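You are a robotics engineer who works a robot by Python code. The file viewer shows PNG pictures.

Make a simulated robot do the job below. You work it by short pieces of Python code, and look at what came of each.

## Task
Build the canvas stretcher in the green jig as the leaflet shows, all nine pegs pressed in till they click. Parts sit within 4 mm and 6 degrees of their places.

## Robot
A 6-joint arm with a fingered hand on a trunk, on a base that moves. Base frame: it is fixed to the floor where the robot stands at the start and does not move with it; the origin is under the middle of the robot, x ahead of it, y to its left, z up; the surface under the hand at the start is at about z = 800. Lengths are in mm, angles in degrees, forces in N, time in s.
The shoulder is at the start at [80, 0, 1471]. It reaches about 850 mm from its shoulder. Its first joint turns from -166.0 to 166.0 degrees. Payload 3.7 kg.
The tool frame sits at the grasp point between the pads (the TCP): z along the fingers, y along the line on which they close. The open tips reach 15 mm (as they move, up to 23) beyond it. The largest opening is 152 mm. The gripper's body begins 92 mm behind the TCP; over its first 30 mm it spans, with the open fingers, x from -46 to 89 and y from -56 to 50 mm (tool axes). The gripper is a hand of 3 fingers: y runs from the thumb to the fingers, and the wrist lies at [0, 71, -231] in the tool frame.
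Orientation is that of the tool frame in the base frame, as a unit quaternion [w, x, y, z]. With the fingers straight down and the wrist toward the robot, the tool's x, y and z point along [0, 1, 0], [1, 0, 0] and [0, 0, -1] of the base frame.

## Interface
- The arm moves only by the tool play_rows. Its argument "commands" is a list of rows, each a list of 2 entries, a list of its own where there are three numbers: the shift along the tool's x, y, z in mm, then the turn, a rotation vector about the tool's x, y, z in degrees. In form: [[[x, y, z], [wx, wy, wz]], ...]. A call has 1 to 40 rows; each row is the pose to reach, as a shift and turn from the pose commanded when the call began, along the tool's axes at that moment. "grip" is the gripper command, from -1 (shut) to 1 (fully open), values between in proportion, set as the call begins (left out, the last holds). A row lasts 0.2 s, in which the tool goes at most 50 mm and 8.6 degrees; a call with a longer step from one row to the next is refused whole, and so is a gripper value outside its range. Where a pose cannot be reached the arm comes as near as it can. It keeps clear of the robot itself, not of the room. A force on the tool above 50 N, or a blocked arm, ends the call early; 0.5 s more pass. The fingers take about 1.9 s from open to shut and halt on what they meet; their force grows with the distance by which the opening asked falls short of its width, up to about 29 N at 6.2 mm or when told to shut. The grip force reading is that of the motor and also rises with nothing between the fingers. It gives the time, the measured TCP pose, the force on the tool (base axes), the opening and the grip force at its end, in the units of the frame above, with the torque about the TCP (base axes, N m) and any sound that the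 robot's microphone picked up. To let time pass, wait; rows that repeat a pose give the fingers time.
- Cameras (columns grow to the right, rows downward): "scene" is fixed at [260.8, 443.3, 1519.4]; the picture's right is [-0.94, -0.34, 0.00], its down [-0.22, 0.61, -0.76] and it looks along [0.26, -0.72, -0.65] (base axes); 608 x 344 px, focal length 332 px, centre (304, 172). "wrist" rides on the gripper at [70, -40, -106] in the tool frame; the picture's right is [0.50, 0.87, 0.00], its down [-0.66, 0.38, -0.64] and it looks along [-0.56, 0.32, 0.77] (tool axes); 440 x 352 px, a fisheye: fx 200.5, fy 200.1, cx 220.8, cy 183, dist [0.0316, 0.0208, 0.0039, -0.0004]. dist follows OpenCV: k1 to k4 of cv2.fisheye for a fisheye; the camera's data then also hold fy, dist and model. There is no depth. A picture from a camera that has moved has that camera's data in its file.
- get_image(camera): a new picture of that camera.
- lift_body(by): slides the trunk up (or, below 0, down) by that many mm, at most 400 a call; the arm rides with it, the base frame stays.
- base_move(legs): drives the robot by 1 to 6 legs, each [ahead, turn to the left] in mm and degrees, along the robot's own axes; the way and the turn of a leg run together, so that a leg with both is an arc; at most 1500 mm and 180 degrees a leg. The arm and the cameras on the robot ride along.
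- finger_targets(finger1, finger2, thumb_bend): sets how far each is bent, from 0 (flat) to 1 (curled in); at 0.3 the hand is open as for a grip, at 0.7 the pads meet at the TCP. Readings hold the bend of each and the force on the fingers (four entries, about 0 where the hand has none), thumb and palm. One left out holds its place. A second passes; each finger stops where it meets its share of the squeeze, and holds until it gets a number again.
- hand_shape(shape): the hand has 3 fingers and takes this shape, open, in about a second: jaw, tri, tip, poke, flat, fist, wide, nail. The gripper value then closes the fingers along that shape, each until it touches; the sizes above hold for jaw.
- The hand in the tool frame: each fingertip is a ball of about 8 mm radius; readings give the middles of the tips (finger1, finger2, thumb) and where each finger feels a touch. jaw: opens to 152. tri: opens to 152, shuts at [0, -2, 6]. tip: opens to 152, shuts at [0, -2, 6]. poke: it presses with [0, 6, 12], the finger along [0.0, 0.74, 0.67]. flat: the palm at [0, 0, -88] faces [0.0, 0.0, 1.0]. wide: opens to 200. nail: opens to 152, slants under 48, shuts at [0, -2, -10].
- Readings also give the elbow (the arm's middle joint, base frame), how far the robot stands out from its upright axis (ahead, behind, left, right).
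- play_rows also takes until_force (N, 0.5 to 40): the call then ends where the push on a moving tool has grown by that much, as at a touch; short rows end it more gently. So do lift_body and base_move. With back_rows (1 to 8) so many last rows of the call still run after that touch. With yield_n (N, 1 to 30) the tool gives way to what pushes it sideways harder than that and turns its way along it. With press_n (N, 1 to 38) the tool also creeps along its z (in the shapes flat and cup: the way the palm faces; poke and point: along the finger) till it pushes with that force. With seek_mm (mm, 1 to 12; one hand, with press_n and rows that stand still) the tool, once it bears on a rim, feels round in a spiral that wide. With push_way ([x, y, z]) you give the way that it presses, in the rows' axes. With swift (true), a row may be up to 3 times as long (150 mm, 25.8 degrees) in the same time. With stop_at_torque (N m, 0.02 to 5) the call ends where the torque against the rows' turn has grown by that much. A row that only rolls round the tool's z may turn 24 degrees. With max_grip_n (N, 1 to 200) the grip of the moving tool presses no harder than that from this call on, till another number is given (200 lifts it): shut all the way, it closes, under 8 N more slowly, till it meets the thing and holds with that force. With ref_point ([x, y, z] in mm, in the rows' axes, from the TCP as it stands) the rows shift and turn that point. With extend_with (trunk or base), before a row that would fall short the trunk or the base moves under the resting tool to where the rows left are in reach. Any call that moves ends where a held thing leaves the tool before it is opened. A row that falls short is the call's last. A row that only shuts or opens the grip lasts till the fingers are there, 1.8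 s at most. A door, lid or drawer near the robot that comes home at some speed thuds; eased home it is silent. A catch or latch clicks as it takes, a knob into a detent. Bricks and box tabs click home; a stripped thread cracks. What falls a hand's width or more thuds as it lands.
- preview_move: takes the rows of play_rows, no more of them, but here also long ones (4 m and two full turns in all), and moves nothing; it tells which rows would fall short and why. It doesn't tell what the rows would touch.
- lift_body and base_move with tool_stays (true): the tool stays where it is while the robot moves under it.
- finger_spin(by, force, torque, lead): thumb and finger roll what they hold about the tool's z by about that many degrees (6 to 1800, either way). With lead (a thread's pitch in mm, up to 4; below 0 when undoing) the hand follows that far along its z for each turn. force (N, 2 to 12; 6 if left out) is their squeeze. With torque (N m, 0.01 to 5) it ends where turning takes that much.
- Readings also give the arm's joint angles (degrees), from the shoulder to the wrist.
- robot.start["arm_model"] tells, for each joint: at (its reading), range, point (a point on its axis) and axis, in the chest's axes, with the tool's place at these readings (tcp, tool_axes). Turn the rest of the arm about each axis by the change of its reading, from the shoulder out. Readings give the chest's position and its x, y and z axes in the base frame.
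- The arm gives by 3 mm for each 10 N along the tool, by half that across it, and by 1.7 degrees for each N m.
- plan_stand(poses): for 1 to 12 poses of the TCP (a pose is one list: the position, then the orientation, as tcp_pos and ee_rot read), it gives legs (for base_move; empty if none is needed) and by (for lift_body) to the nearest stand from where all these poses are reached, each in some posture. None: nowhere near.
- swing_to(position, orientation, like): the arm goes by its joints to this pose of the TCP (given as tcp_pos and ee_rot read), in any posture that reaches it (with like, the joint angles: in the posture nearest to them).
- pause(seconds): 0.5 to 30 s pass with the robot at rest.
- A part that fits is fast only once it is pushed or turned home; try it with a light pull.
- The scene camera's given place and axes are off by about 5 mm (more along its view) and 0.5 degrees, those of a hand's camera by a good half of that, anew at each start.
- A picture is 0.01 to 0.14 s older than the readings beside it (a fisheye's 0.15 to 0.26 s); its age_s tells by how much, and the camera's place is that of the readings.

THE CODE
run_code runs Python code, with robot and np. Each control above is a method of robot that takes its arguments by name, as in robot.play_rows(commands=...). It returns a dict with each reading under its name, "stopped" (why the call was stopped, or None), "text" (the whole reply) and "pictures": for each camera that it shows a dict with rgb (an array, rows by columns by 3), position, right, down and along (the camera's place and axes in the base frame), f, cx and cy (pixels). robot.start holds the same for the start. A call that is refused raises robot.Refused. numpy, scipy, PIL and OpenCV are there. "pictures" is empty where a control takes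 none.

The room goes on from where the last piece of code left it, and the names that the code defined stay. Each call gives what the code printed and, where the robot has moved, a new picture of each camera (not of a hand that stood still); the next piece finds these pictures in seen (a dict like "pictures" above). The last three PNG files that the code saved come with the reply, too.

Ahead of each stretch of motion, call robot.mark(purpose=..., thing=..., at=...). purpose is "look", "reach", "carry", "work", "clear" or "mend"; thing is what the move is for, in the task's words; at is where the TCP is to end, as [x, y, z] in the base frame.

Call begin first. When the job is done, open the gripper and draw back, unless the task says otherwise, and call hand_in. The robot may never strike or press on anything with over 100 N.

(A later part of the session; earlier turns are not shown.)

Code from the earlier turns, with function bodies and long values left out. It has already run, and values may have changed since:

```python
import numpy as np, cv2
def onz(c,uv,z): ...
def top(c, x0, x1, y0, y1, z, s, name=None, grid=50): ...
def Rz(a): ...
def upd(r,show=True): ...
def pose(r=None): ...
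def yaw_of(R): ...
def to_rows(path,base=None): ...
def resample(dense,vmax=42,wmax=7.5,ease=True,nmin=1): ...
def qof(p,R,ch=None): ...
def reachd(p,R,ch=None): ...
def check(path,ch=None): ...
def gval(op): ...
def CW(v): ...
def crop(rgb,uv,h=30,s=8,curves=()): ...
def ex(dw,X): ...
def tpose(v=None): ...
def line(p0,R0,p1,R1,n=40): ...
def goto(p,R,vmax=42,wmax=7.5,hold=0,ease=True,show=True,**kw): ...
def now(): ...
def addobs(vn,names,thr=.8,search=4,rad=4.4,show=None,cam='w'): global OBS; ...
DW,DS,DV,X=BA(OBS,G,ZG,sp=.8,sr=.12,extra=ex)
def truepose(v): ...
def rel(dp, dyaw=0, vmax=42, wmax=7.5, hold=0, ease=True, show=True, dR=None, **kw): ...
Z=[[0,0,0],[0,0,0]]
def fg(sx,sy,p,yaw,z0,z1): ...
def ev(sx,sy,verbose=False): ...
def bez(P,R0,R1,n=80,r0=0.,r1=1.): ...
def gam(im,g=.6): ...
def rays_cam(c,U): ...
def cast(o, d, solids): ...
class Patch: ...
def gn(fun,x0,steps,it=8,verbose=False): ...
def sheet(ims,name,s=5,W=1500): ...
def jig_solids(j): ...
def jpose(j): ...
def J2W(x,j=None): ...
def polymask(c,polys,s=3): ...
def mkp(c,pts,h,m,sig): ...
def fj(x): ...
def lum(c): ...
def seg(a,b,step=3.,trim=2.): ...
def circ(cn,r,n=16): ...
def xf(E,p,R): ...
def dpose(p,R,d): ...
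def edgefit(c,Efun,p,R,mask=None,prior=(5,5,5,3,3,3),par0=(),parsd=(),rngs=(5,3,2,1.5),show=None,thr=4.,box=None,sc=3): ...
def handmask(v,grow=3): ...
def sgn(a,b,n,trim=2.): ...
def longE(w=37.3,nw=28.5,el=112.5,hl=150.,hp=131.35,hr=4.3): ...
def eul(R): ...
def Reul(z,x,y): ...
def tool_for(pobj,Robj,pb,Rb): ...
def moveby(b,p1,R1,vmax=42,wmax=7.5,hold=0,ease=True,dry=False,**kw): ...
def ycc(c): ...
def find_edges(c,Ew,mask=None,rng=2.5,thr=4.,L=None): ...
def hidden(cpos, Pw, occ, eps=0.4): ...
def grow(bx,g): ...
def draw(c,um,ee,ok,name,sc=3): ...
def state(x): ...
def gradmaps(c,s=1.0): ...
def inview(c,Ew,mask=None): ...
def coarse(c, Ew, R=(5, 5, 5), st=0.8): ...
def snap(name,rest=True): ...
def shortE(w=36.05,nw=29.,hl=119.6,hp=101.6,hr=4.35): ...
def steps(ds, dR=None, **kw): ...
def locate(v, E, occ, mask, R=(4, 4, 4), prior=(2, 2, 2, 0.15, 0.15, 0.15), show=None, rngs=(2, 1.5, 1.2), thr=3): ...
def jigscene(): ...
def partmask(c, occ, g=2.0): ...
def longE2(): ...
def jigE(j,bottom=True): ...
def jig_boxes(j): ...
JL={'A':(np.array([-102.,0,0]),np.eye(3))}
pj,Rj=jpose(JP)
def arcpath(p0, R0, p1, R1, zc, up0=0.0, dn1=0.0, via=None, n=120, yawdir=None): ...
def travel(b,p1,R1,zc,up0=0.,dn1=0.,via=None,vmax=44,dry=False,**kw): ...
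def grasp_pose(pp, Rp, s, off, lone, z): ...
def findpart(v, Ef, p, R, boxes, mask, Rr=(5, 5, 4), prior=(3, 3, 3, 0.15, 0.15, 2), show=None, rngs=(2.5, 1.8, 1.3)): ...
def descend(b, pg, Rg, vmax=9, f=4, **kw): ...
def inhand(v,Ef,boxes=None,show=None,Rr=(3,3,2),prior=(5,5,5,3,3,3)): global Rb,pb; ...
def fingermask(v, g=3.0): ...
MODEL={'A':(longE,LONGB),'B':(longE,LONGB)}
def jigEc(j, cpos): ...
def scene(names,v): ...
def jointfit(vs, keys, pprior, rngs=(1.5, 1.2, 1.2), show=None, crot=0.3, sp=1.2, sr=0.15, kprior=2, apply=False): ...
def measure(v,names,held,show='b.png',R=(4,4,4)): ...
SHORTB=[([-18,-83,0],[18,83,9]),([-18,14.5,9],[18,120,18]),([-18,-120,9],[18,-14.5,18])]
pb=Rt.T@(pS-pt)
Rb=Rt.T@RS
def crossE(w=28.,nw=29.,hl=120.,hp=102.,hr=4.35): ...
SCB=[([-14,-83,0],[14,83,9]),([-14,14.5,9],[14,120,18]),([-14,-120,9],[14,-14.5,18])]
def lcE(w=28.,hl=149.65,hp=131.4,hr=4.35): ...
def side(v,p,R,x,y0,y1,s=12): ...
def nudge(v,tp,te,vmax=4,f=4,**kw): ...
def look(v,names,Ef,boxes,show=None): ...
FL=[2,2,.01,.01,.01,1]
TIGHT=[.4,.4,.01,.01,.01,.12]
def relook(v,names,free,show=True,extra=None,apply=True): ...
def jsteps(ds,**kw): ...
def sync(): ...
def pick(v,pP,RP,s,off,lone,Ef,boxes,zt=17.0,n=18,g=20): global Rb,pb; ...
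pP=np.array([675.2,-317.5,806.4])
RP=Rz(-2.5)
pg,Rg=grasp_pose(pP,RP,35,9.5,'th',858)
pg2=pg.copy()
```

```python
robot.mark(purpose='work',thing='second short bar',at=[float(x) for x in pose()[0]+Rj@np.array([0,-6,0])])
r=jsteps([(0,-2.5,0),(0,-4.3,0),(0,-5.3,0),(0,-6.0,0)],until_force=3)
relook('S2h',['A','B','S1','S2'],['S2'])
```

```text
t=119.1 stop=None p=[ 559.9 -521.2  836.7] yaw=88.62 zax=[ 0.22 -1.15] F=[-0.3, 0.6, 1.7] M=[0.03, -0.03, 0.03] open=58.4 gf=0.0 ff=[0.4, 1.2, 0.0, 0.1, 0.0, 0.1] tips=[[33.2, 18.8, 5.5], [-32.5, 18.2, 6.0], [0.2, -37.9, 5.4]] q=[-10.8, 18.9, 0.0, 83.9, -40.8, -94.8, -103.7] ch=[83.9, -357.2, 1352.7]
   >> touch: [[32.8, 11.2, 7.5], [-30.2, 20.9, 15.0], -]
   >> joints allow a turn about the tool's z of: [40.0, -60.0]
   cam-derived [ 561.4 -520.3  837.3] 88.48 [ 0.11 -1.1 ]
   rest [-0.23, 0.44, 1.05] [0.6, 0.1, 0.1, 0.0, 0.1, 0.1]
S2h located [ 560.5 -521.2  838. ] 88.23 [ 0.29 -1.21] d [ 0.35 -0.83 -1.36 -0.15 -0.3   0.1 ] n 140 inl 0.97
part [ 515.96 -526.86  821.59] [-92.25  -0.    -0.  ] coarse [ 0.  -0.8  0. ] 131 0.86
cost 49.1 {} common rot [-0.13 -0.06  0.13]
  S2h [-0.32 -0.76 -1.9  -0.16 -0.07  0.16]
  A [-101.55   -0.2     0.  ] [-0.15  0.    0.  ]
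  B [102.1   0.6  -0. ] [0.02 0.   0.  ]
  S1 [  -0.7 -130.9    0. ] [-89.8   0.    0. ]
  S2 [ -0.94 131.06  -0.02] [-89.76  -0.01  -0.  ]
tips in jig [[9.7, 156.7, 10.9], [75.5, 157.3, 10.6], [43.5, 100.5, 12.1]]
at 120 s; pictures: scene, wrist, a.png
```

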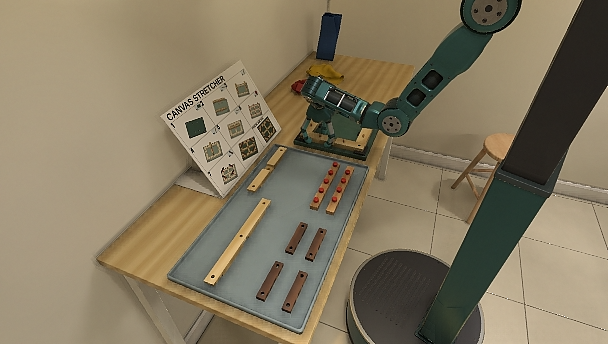

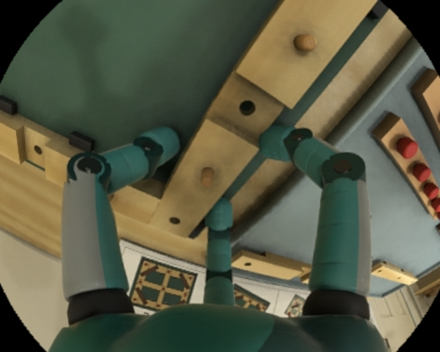

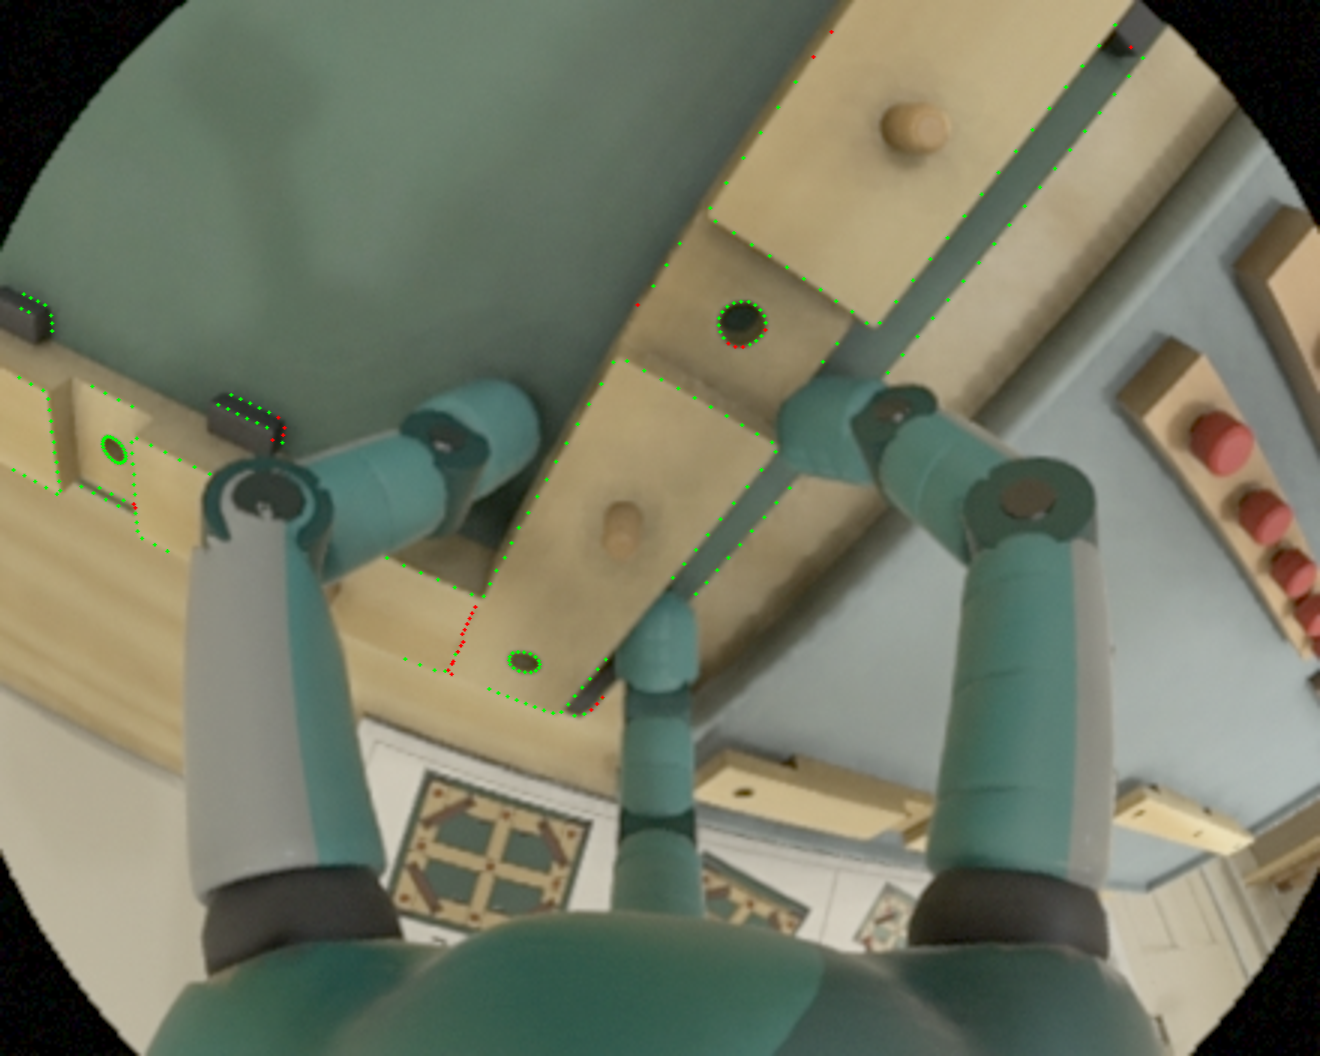

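```python
b=tpose('S2h')
p0=b[0]+Rj@np.array([0,2.5,4])
dense=[(b[0],b[1])]+arcpath(p0,b[1],pg,Rg,890,up0=24)
path=resample(dense,42,7.5);check(path)
robot.mark(purpose='reach',thing='short cross bar',at=[float(x) for x in pg])
r=upd(robot.play_rows(commands=to_rows(path,b)))
w=snap('C1a');DV['C1a']=np.zeros(6)
m=fingermask('C1a')
pP,RP=findpart('C1a',crossE,pP,RP,SCB,m,show='a.png')
pP,RP=findpart('C1a',crossE,pP,RP,SCB,m,show='a.png')
```

```text
rows 15 min joint margin 9.4 max reach 521.5
t=123.0 stop=None p=[ 664.  -282.1  855.2] yaw=177.73 zax=[-0.57 -0.07] F=[0.4, 0.7, 0.2] M=[0.0, 0.04, 0.0] open=58.0 gf=0.1 ff=[0.0, 0.0, 0.0, 0.0, 0.1, 0.0] tips=[[33.2, 18.8, 5.5], [-31.5, 19.1, 5.9], [0.2, -37.9, 5.4]] q=[-33.1, 27.0, 0.0, 75.4, -11.3, -64.4, -162.7] ch=[84.1, -357.4, 1352.7]
   >> joints allow a turn about the tool's z of: [90.0, 0.0]
part [ 678.51 -316.74  812.61] [-2.03  0.01  0.01] coarse [3.  2.2 4. ] 40 0.8
part [ 677.1  -310.74  807.18] [-1.98  0.    0.  ] coarse [-1.8  4.6 -4. ] 36 0.83
at 124 s; pictures: scene, wrist, a.png
```

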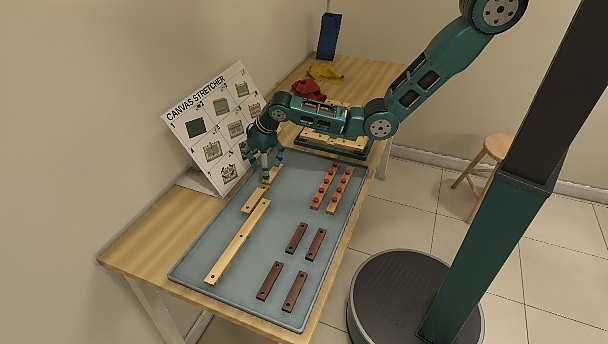

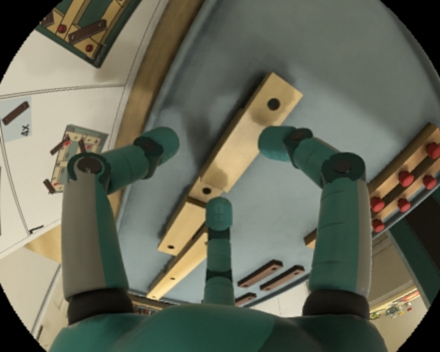

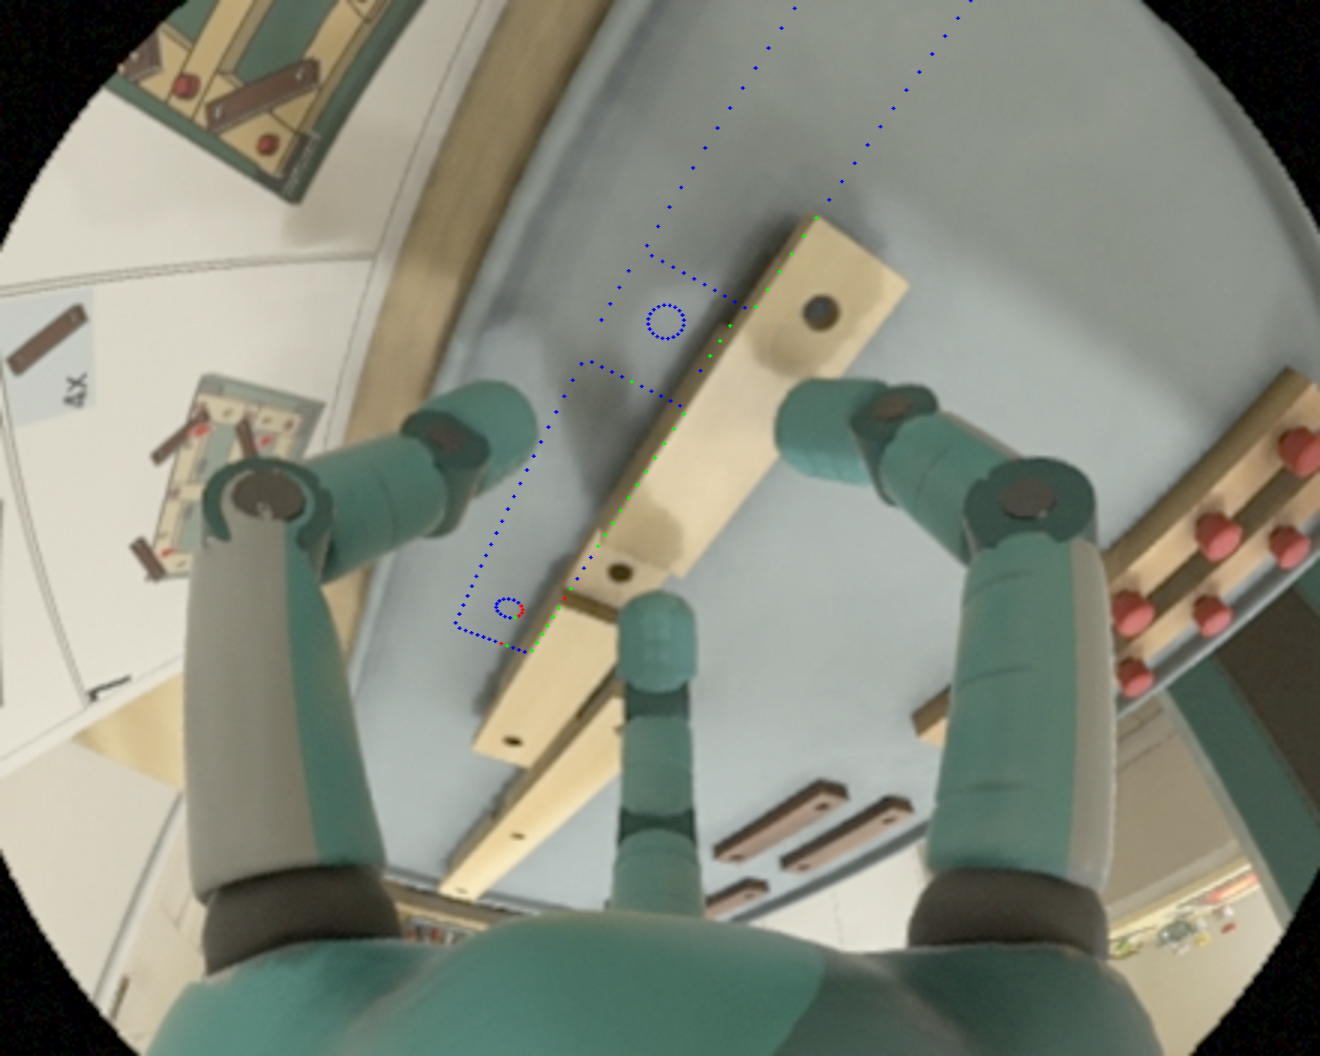

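```python
c=CW('C1a')
for u,z in(((820/3,313/3),824.4),((620/3,572/3),815.4),((513/3,741/3),824.4)):
    print(np.round(onz(c,np.array(u)-1/3,z),1))
```

```text
[ 648.3 -332.3  824.4]
[ 651.8 -231.2  815.4]
[ 655.  -129.4  824.4]
at 124 s; pictures: none, as the robot has not moved
```

```python
pP=np.array([651.7,-231,806.4]);RP=Rz(-1.9)
pP,RP=findpart('C1a',crossE,pP,RP,SCB,m,Rr=(2,2,2),show='a.png')
pP,RP=findpart('C1a',crossE,pP,RP,SCB,m,Rr=(1,1,1),show='a.png')
pg,Rg=grasp_pose(pP,RP,-38,9.5,'th',pP[2]+17.5);print(pg,yaw_of(Rg),reachd(pg,Rg),qof(pg,Rg),tpose('C1a')[0])
top(CW('C1a'),560,720,-400,150,824,2.2,'b.png');
```

```text
part [ 651.47 -230.36  805.78] [-2.03  0.13  0.02] coarse [-0.4  0.4 -0.4] 177 0.99
part [ 651.45 -230.34  805.75] [-2.04  0.16  0.04] coarse [-0.2 -0.2 -0.2] 177 0.99
[ 640.60579853 -267.97708626  823.25404286] 177.9616219297067 521.5068761829458 [ -35.6660907    22.55155849    0.           75.68352635  -13.31958407  -60.33674178 -159.20234462] [ 665.20251663 -282.02965865  856.29865269]
at 124 s; pictures: a.png, b.png
```

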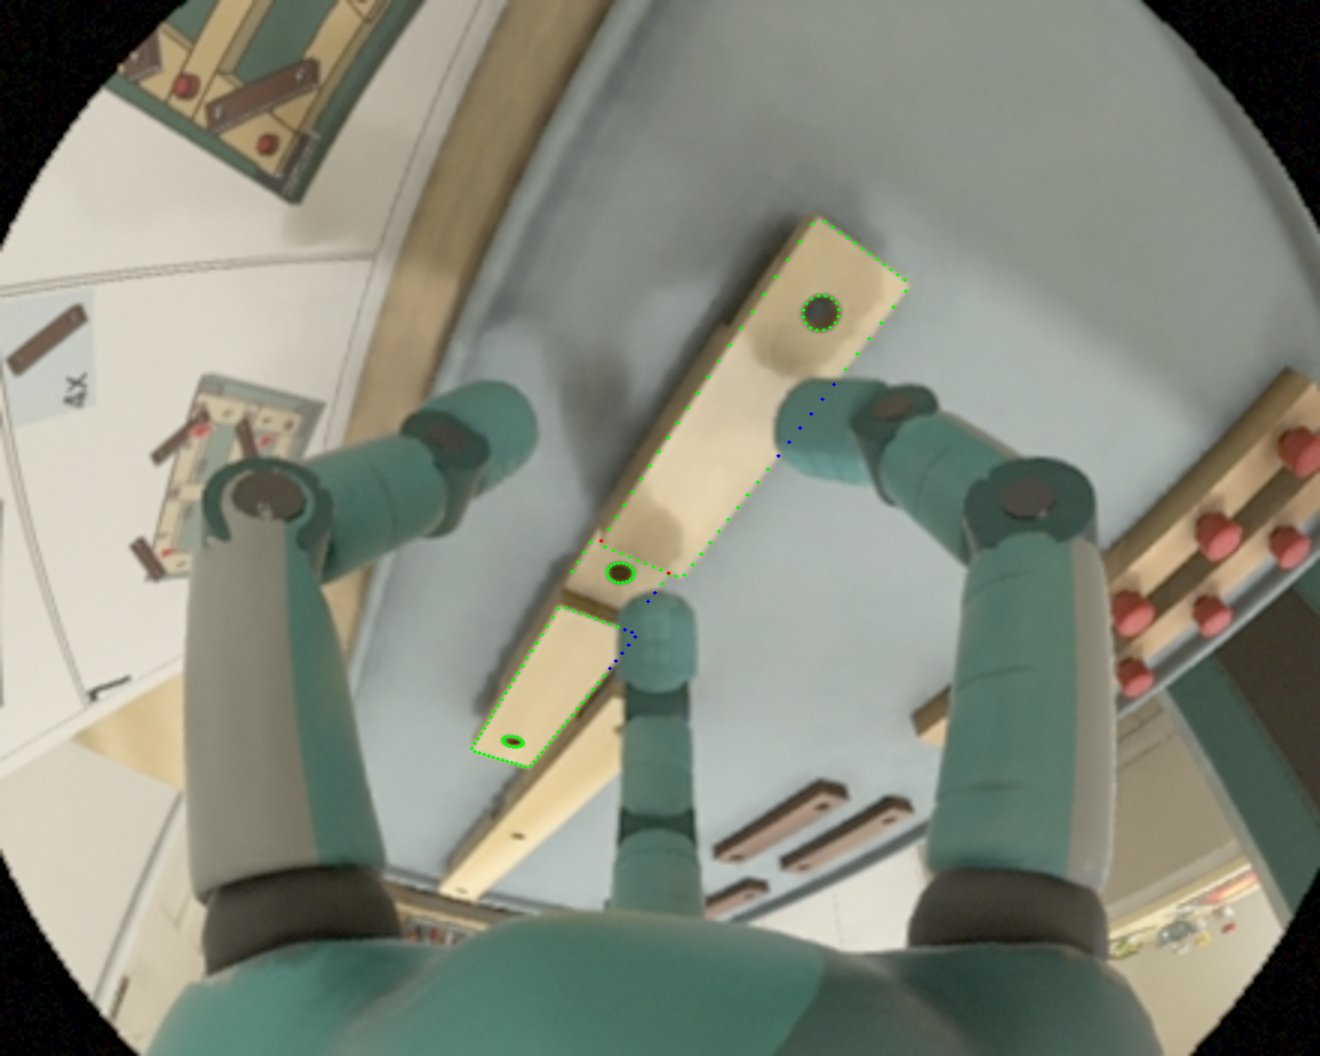

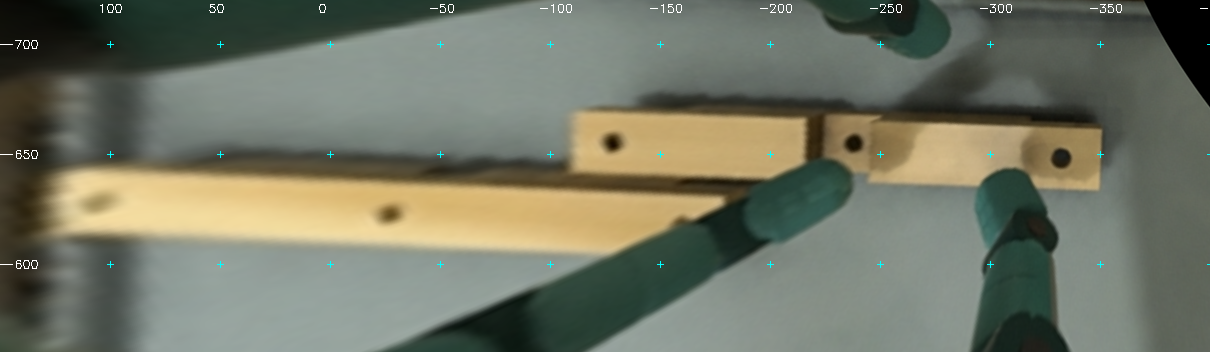

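```python
robot.mark(purpose='reach',thing='short cross bar',at=[float(x) for x in pg])
ok=pick('C1a',pP,RP,-38,9.5,'th',crossE,SCB,zt=17.5,n=18,g=18);print(ok)
```

```text
[ 640.60579853 -267.97708626  823.25404286]
t=126.0 stop=None p=[ 640.8 -269.1  822.7] yaw=178.06 zax=[ 0.16 -0.33] F=[-0.4, -0.7, 0.7] M=[0.02, 0.0, -0.01] open=58.2 gf=0.1 ff=[0.0, 0.5, 0.0, 0.0, 0.0, 0.0] tips=[[33.2, 18.8, 5.5], [-31.5, 19.1, 5.9], [0.2, -37.9, 5.4]] q=[-35.8, 22.6, 0.0, 75.1, -13.8, -59.8, -159.1] ch=[84.0, -357.3, 1352.7]
   >> touch: [-, [-31.6, 18.3, 15.4], -]
   >> joints allow a turn about the tool's z of: [100.0, -10.0]
   cam-derived [ 642.5 -267.2  822.7] 178.06 [ 0.17 -0.24]
t=128.2 stop=None p=[ 640.1 -268.6  823.2] yaw=178.06 zax=[ 0.16 -0.33] F=[-0.5, 0.7, -0.5] M=[0.05, 0.04, 0.02] open=36.1 gf=18.0 ff=[9.7, 12.2, 0.1, 0.0, 21.7, 0.1] tips=[[13.5, 7.8, 2.8], [-12.6, 8.1, 2.2], [0.3, -29.9, 6.5]] q=[-35.8, 22.4, 0.0, 75.5, -13.7, -59.9, -159.1] ch=[84.0, -357.4, 1352.7]
   >> mean force: [-0.28, -0.31, -0.29]
   >> touch: [[13.2, 1.7, 4.3], [-12.5, 2.3, 4.6], [0.9, -25.8, 7.0]]
in hand [-37.9  -11.18  15.88] [179.64   0.43   4.59] 177 0.92
in hand [-37.9  -11.16  15.88] [179.63   0.43   4.64] 177 0.92
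True
at 128 s; pictures: scene, wrist, a.png
```

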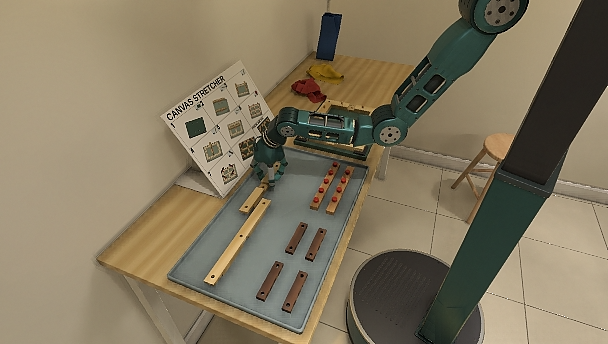

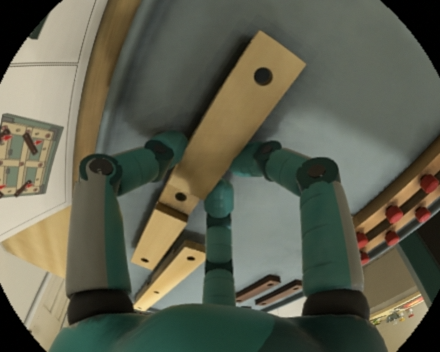

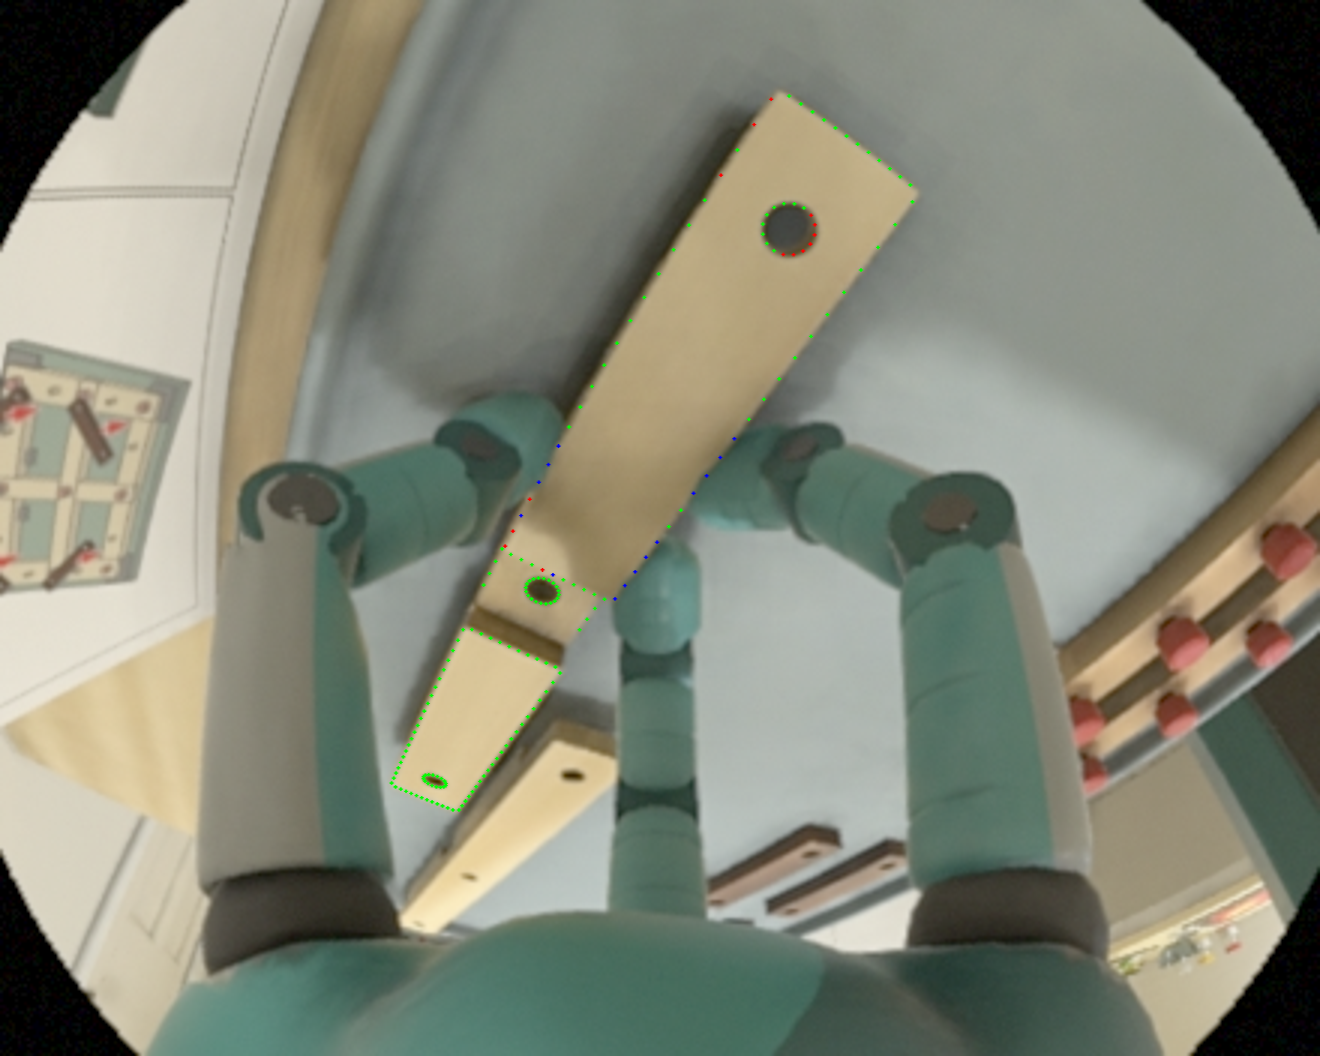

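```python
p1,R1=tool_for(J2W([0.3,0.2,25]),Rj@Reul(-89.8,0,0),pb,Rb)
b=tpose('C1a_g');path=resample(arcpath(*b,p1,R1,895,up0=30),42,7.5);check(path)
print(robot.preview_move(commands=to_rows(path,b))['text'])
robot.mark(purpose='carry',thing='short cross bar',at=[float(x) for x in p1-[0,0,25]])
r=upd(robot.play_rows(commands=to_rows(path,b)))
look('C1b',['A','B','S1','S2'],crossE,SCB,show='a.png')
```

```text
rows 16 min joint margin 10.8 max reach 515.0
every row is in reach
fingertips at the last pose, as now bent (base frame): [[461.0, -636.0, 857.0], [487.0, -637.0, 857.0], [473.0, -676.0, 855.0]]
t=131.9 stop=None p=[ 474.5 -645.1  857.1] yaw=88.30 zax=[-0.64 -4.46] F=[0.2, 0.1, -0.5] M=[-0.03, 0.01, 0.03] open=36.5 gf=18.0 ff=[11.4, 11.9, 0.0, 0.0, 23.2, 0.0] tips=[[14.0, 7.7, 2.0], [-13.9, 8.3, 2.0], [-0.1, -30.0, 6.8]] q=[8.5, 11.9, 0.0, 97.9, -39.2, -87.3, -122.7] ch=[84.2, -357.3, 1352.7]
   >> touch: [[14.2, 1.4, 4.4], [-12.6, 1.8, 5.6], [0.1, -26.3, 6.0]]
   >> joints allow a turn about the tool's z of: [50.0, -40.0]
   rest [-0.33, 0.51, -0.63] [0.0, 0.05, -0.01] [11.4, 11.7, 0.0, 0.1, 23.1, 0.0]
in hand [-37.75 -11.18  16.37] [179.74  -0.52   3.78] 172 0.88
in hand [-37.75 -11.19  16.37] [179.74  -0.52   3.75] 172 0.88
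C1b located [ 475.5 -643.   859.9] 88.2 [-0.58 -4.71] d [-0.3  -0.6  -1.77  0.16 -0.18  0.05] n 489 inl 0.78
part in jig [ 1.4   1.4  22.59] [-89.66  -0.93  -0.99]
at 132 s; pictures: scene, wrist, a.png, b.png
```

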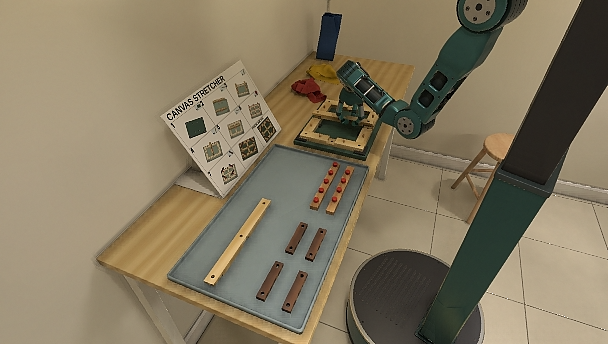

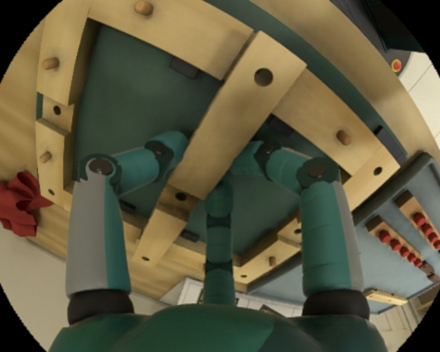

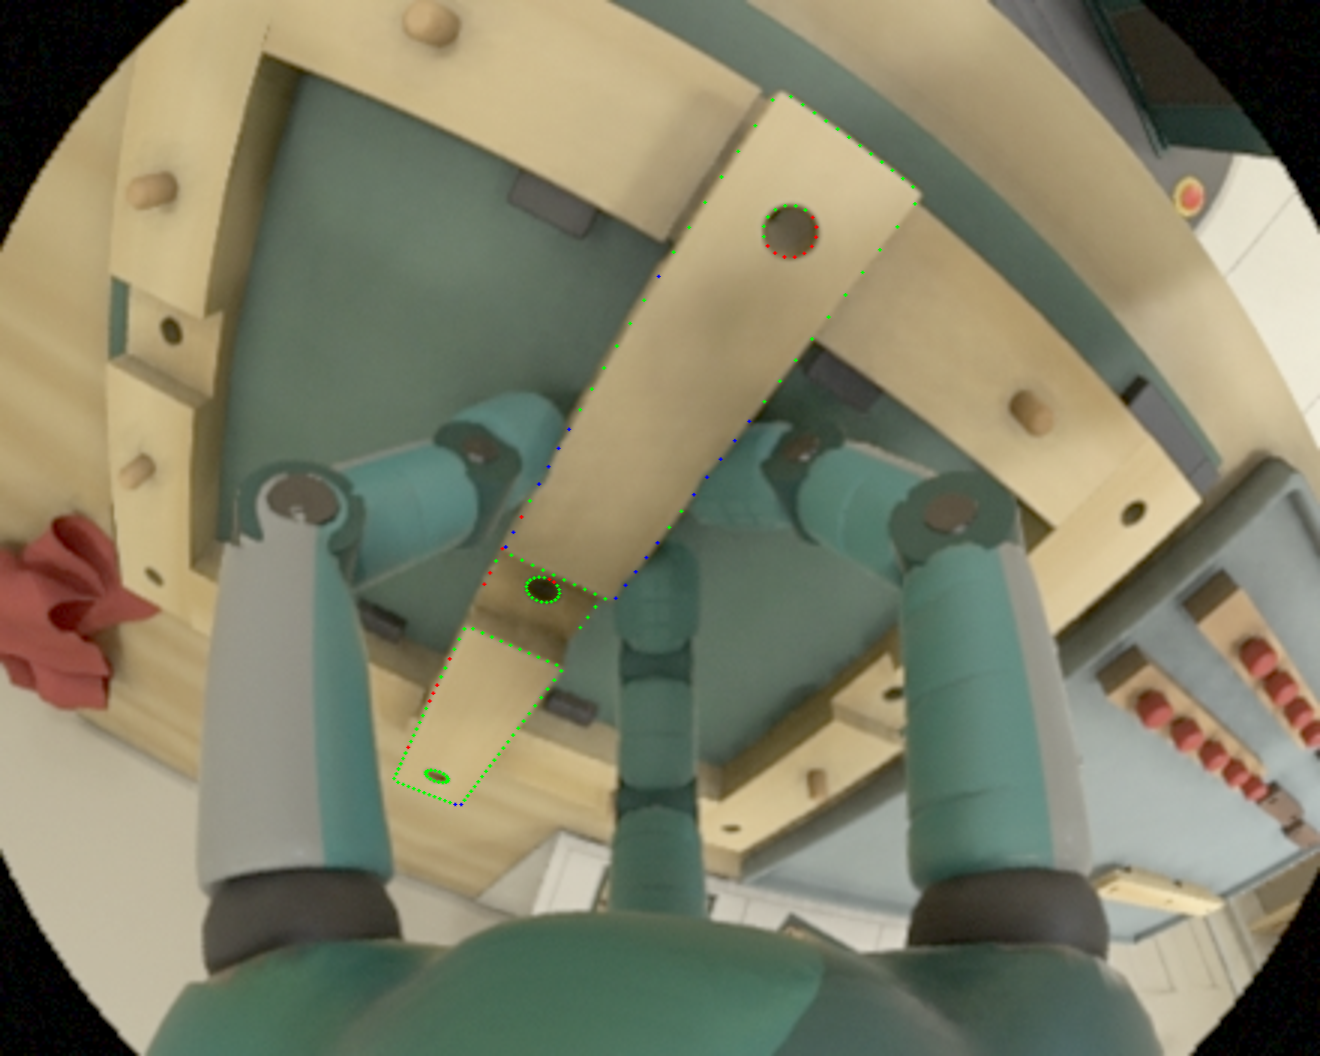

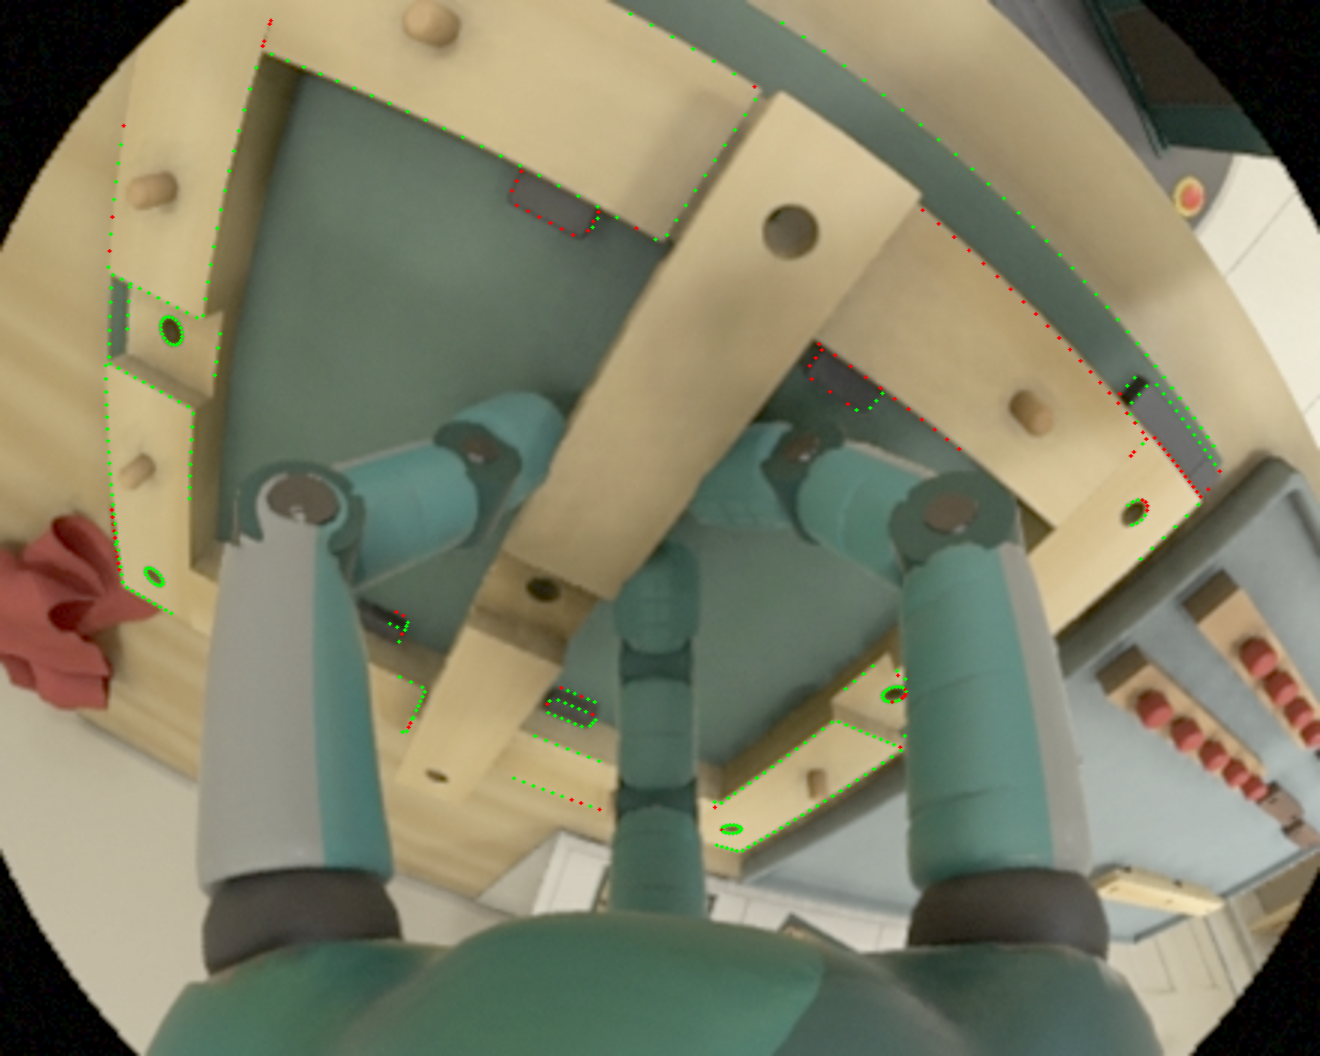

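```python
print(FL,TIGHT)
nm=['A','B','S1','S2']
jointfit({'C1b':nm},[],{k:FL for k in nm},show='C1b',apply=True)
pt,Rt=truepose('C1b');print('part in jig',np.round(Rj.T@(pt+Rt@pb-pj),2),eul(Rj.T@Rt@Rb))
```

```text
[2, 2, 0.01, 0.01, 0.01, 1] [0.4, 0.4, 0.01, 0.01, 0.01, 0.12]
cost 62.9 {} common rot [ 0.01 -0.2   0.09]
  C1b [ 0.12 -1.35 -1.82  0.02 -0.24  0.12]
  A [-102.29   -0.08    0.  ] [-0.03  0.    0.  ]
  B [101.96   0.18  -0.  ] [-0.51  0.   -0.  ]
  S1 [  -1.45 -130.54   -0.  ] [-89.95   0.     0.  ]
  S2 [ -0.84 130.96  -0.03] [-89.75  -0.01  -0.  ]
part in jig [ 0.99  1.42 22.43] [-89.74  -0.8   -0.92]
at 132 s; pictures: a.png
```

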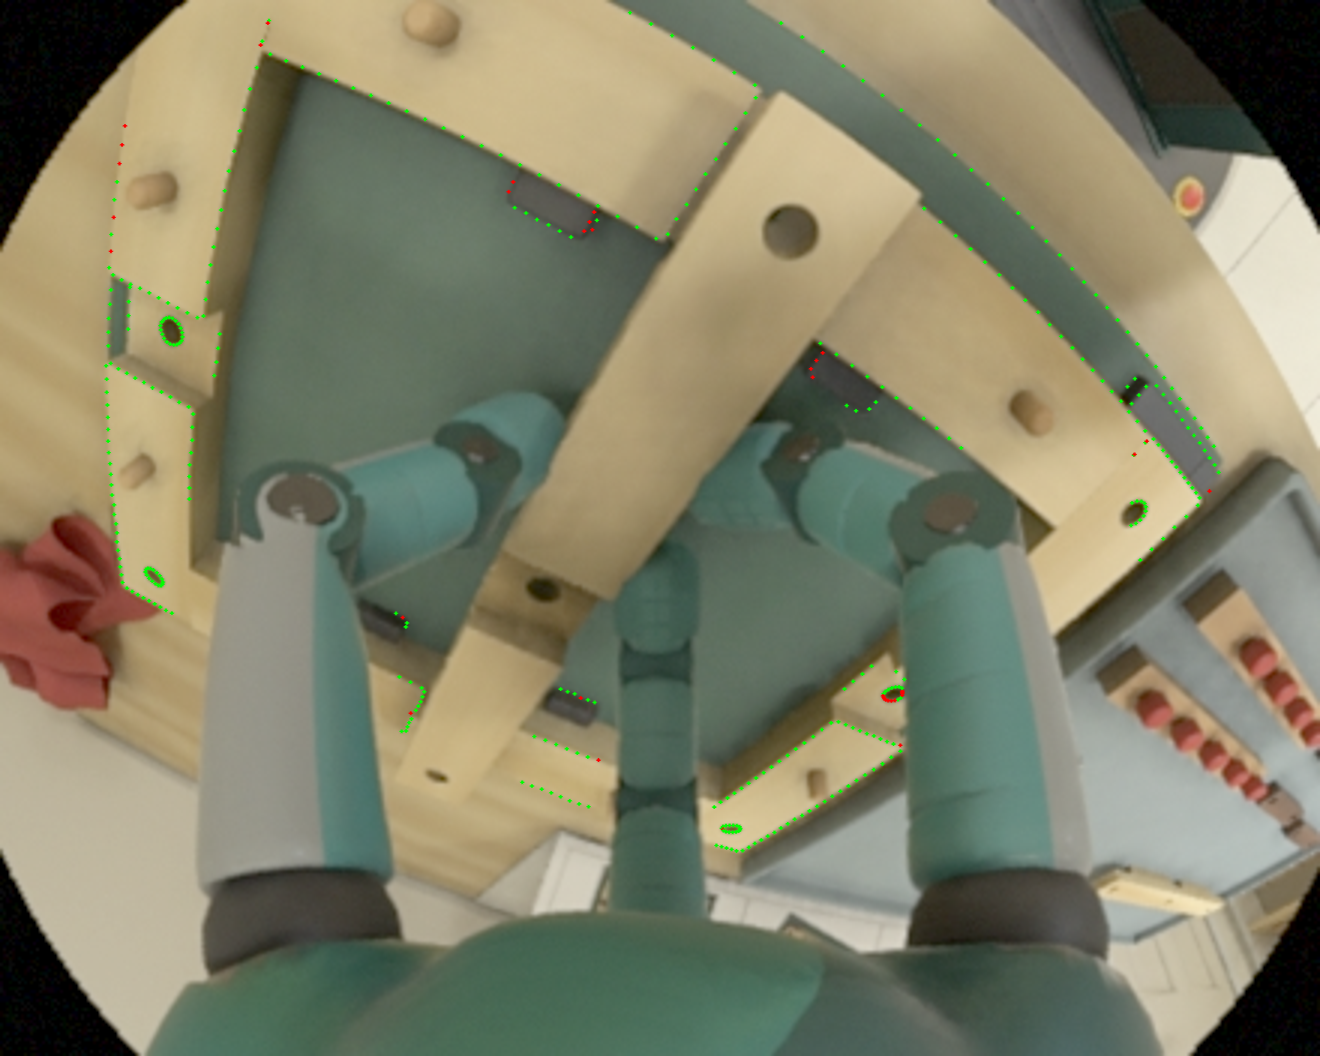

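```python
JL['B']=(np.array([102.0,0.3,0]),Reul(-0.1,0,0));sync()
r=nudge('C1b',[-0.15,0.05,13.0],[-89.9,1.2,0],vmax=3)
look('C1c',nm,crossE,SCB,show='a.png')
```

```text
shift [ -1.7  -1.4 -10.6] reach 451.9
t=133.7 stop=None p=[ 471.3 -644.3  849. ] yaw=88.22 zax=[ 1.55 -3.8 ] F=[0.3, -0.3, 0.0] M=[0.02, -0.03, -0.02] open=36.6 gf=18.1 ff=[11.7, 11.9, 0.1, 0.0, 23.6, 0.0] tips=[[14.0, 7.7, 2.0], [-13.9, 8.3, 2.0], [0.5, -30.1, 6.4]] q=[10.0, 10.5, 0.0, 98.0, -37.2, -84.7, -121.7] ch=[84.0, -357.5, 1352.7]
   >> touch: [[13.8, 2.2, 4.0], [-14.1, 2.3, 5.1], [-0.2, -26.1, 5.3]]
   >> joints allow a turn about the tool's z of: [50.0, -40.0]
   cam-derived [ 474.1 -644.6  849.3] 88.27 [ 1.64 -3.73]
   rest [0.14, -0.03, 0.18] [0.01, -0.02, 0.0] [11.5, 12.1, 0.0, 0.1, 23.6, 0.0]
in hand [-37.77 -11.18  16.37] [179.68  -0.52   3.65] 172 0.89
in hand [-37.77 -11.18  16.37] [179.68  -0.52   3.65] 172 0.89
C1c located [ 473.2 -644.5  850.3] 87.97 [ 1.58 -3.84] d [ 1.03  0.08 -1.25  0.11 -0.22  0.21] n 470 inl 0.93
part in jig [-0.23 -0.06 14.28] [-89.8    1.22  -0.13]
at 134 s; pictures: scene, wrist, a.png, b.png
```

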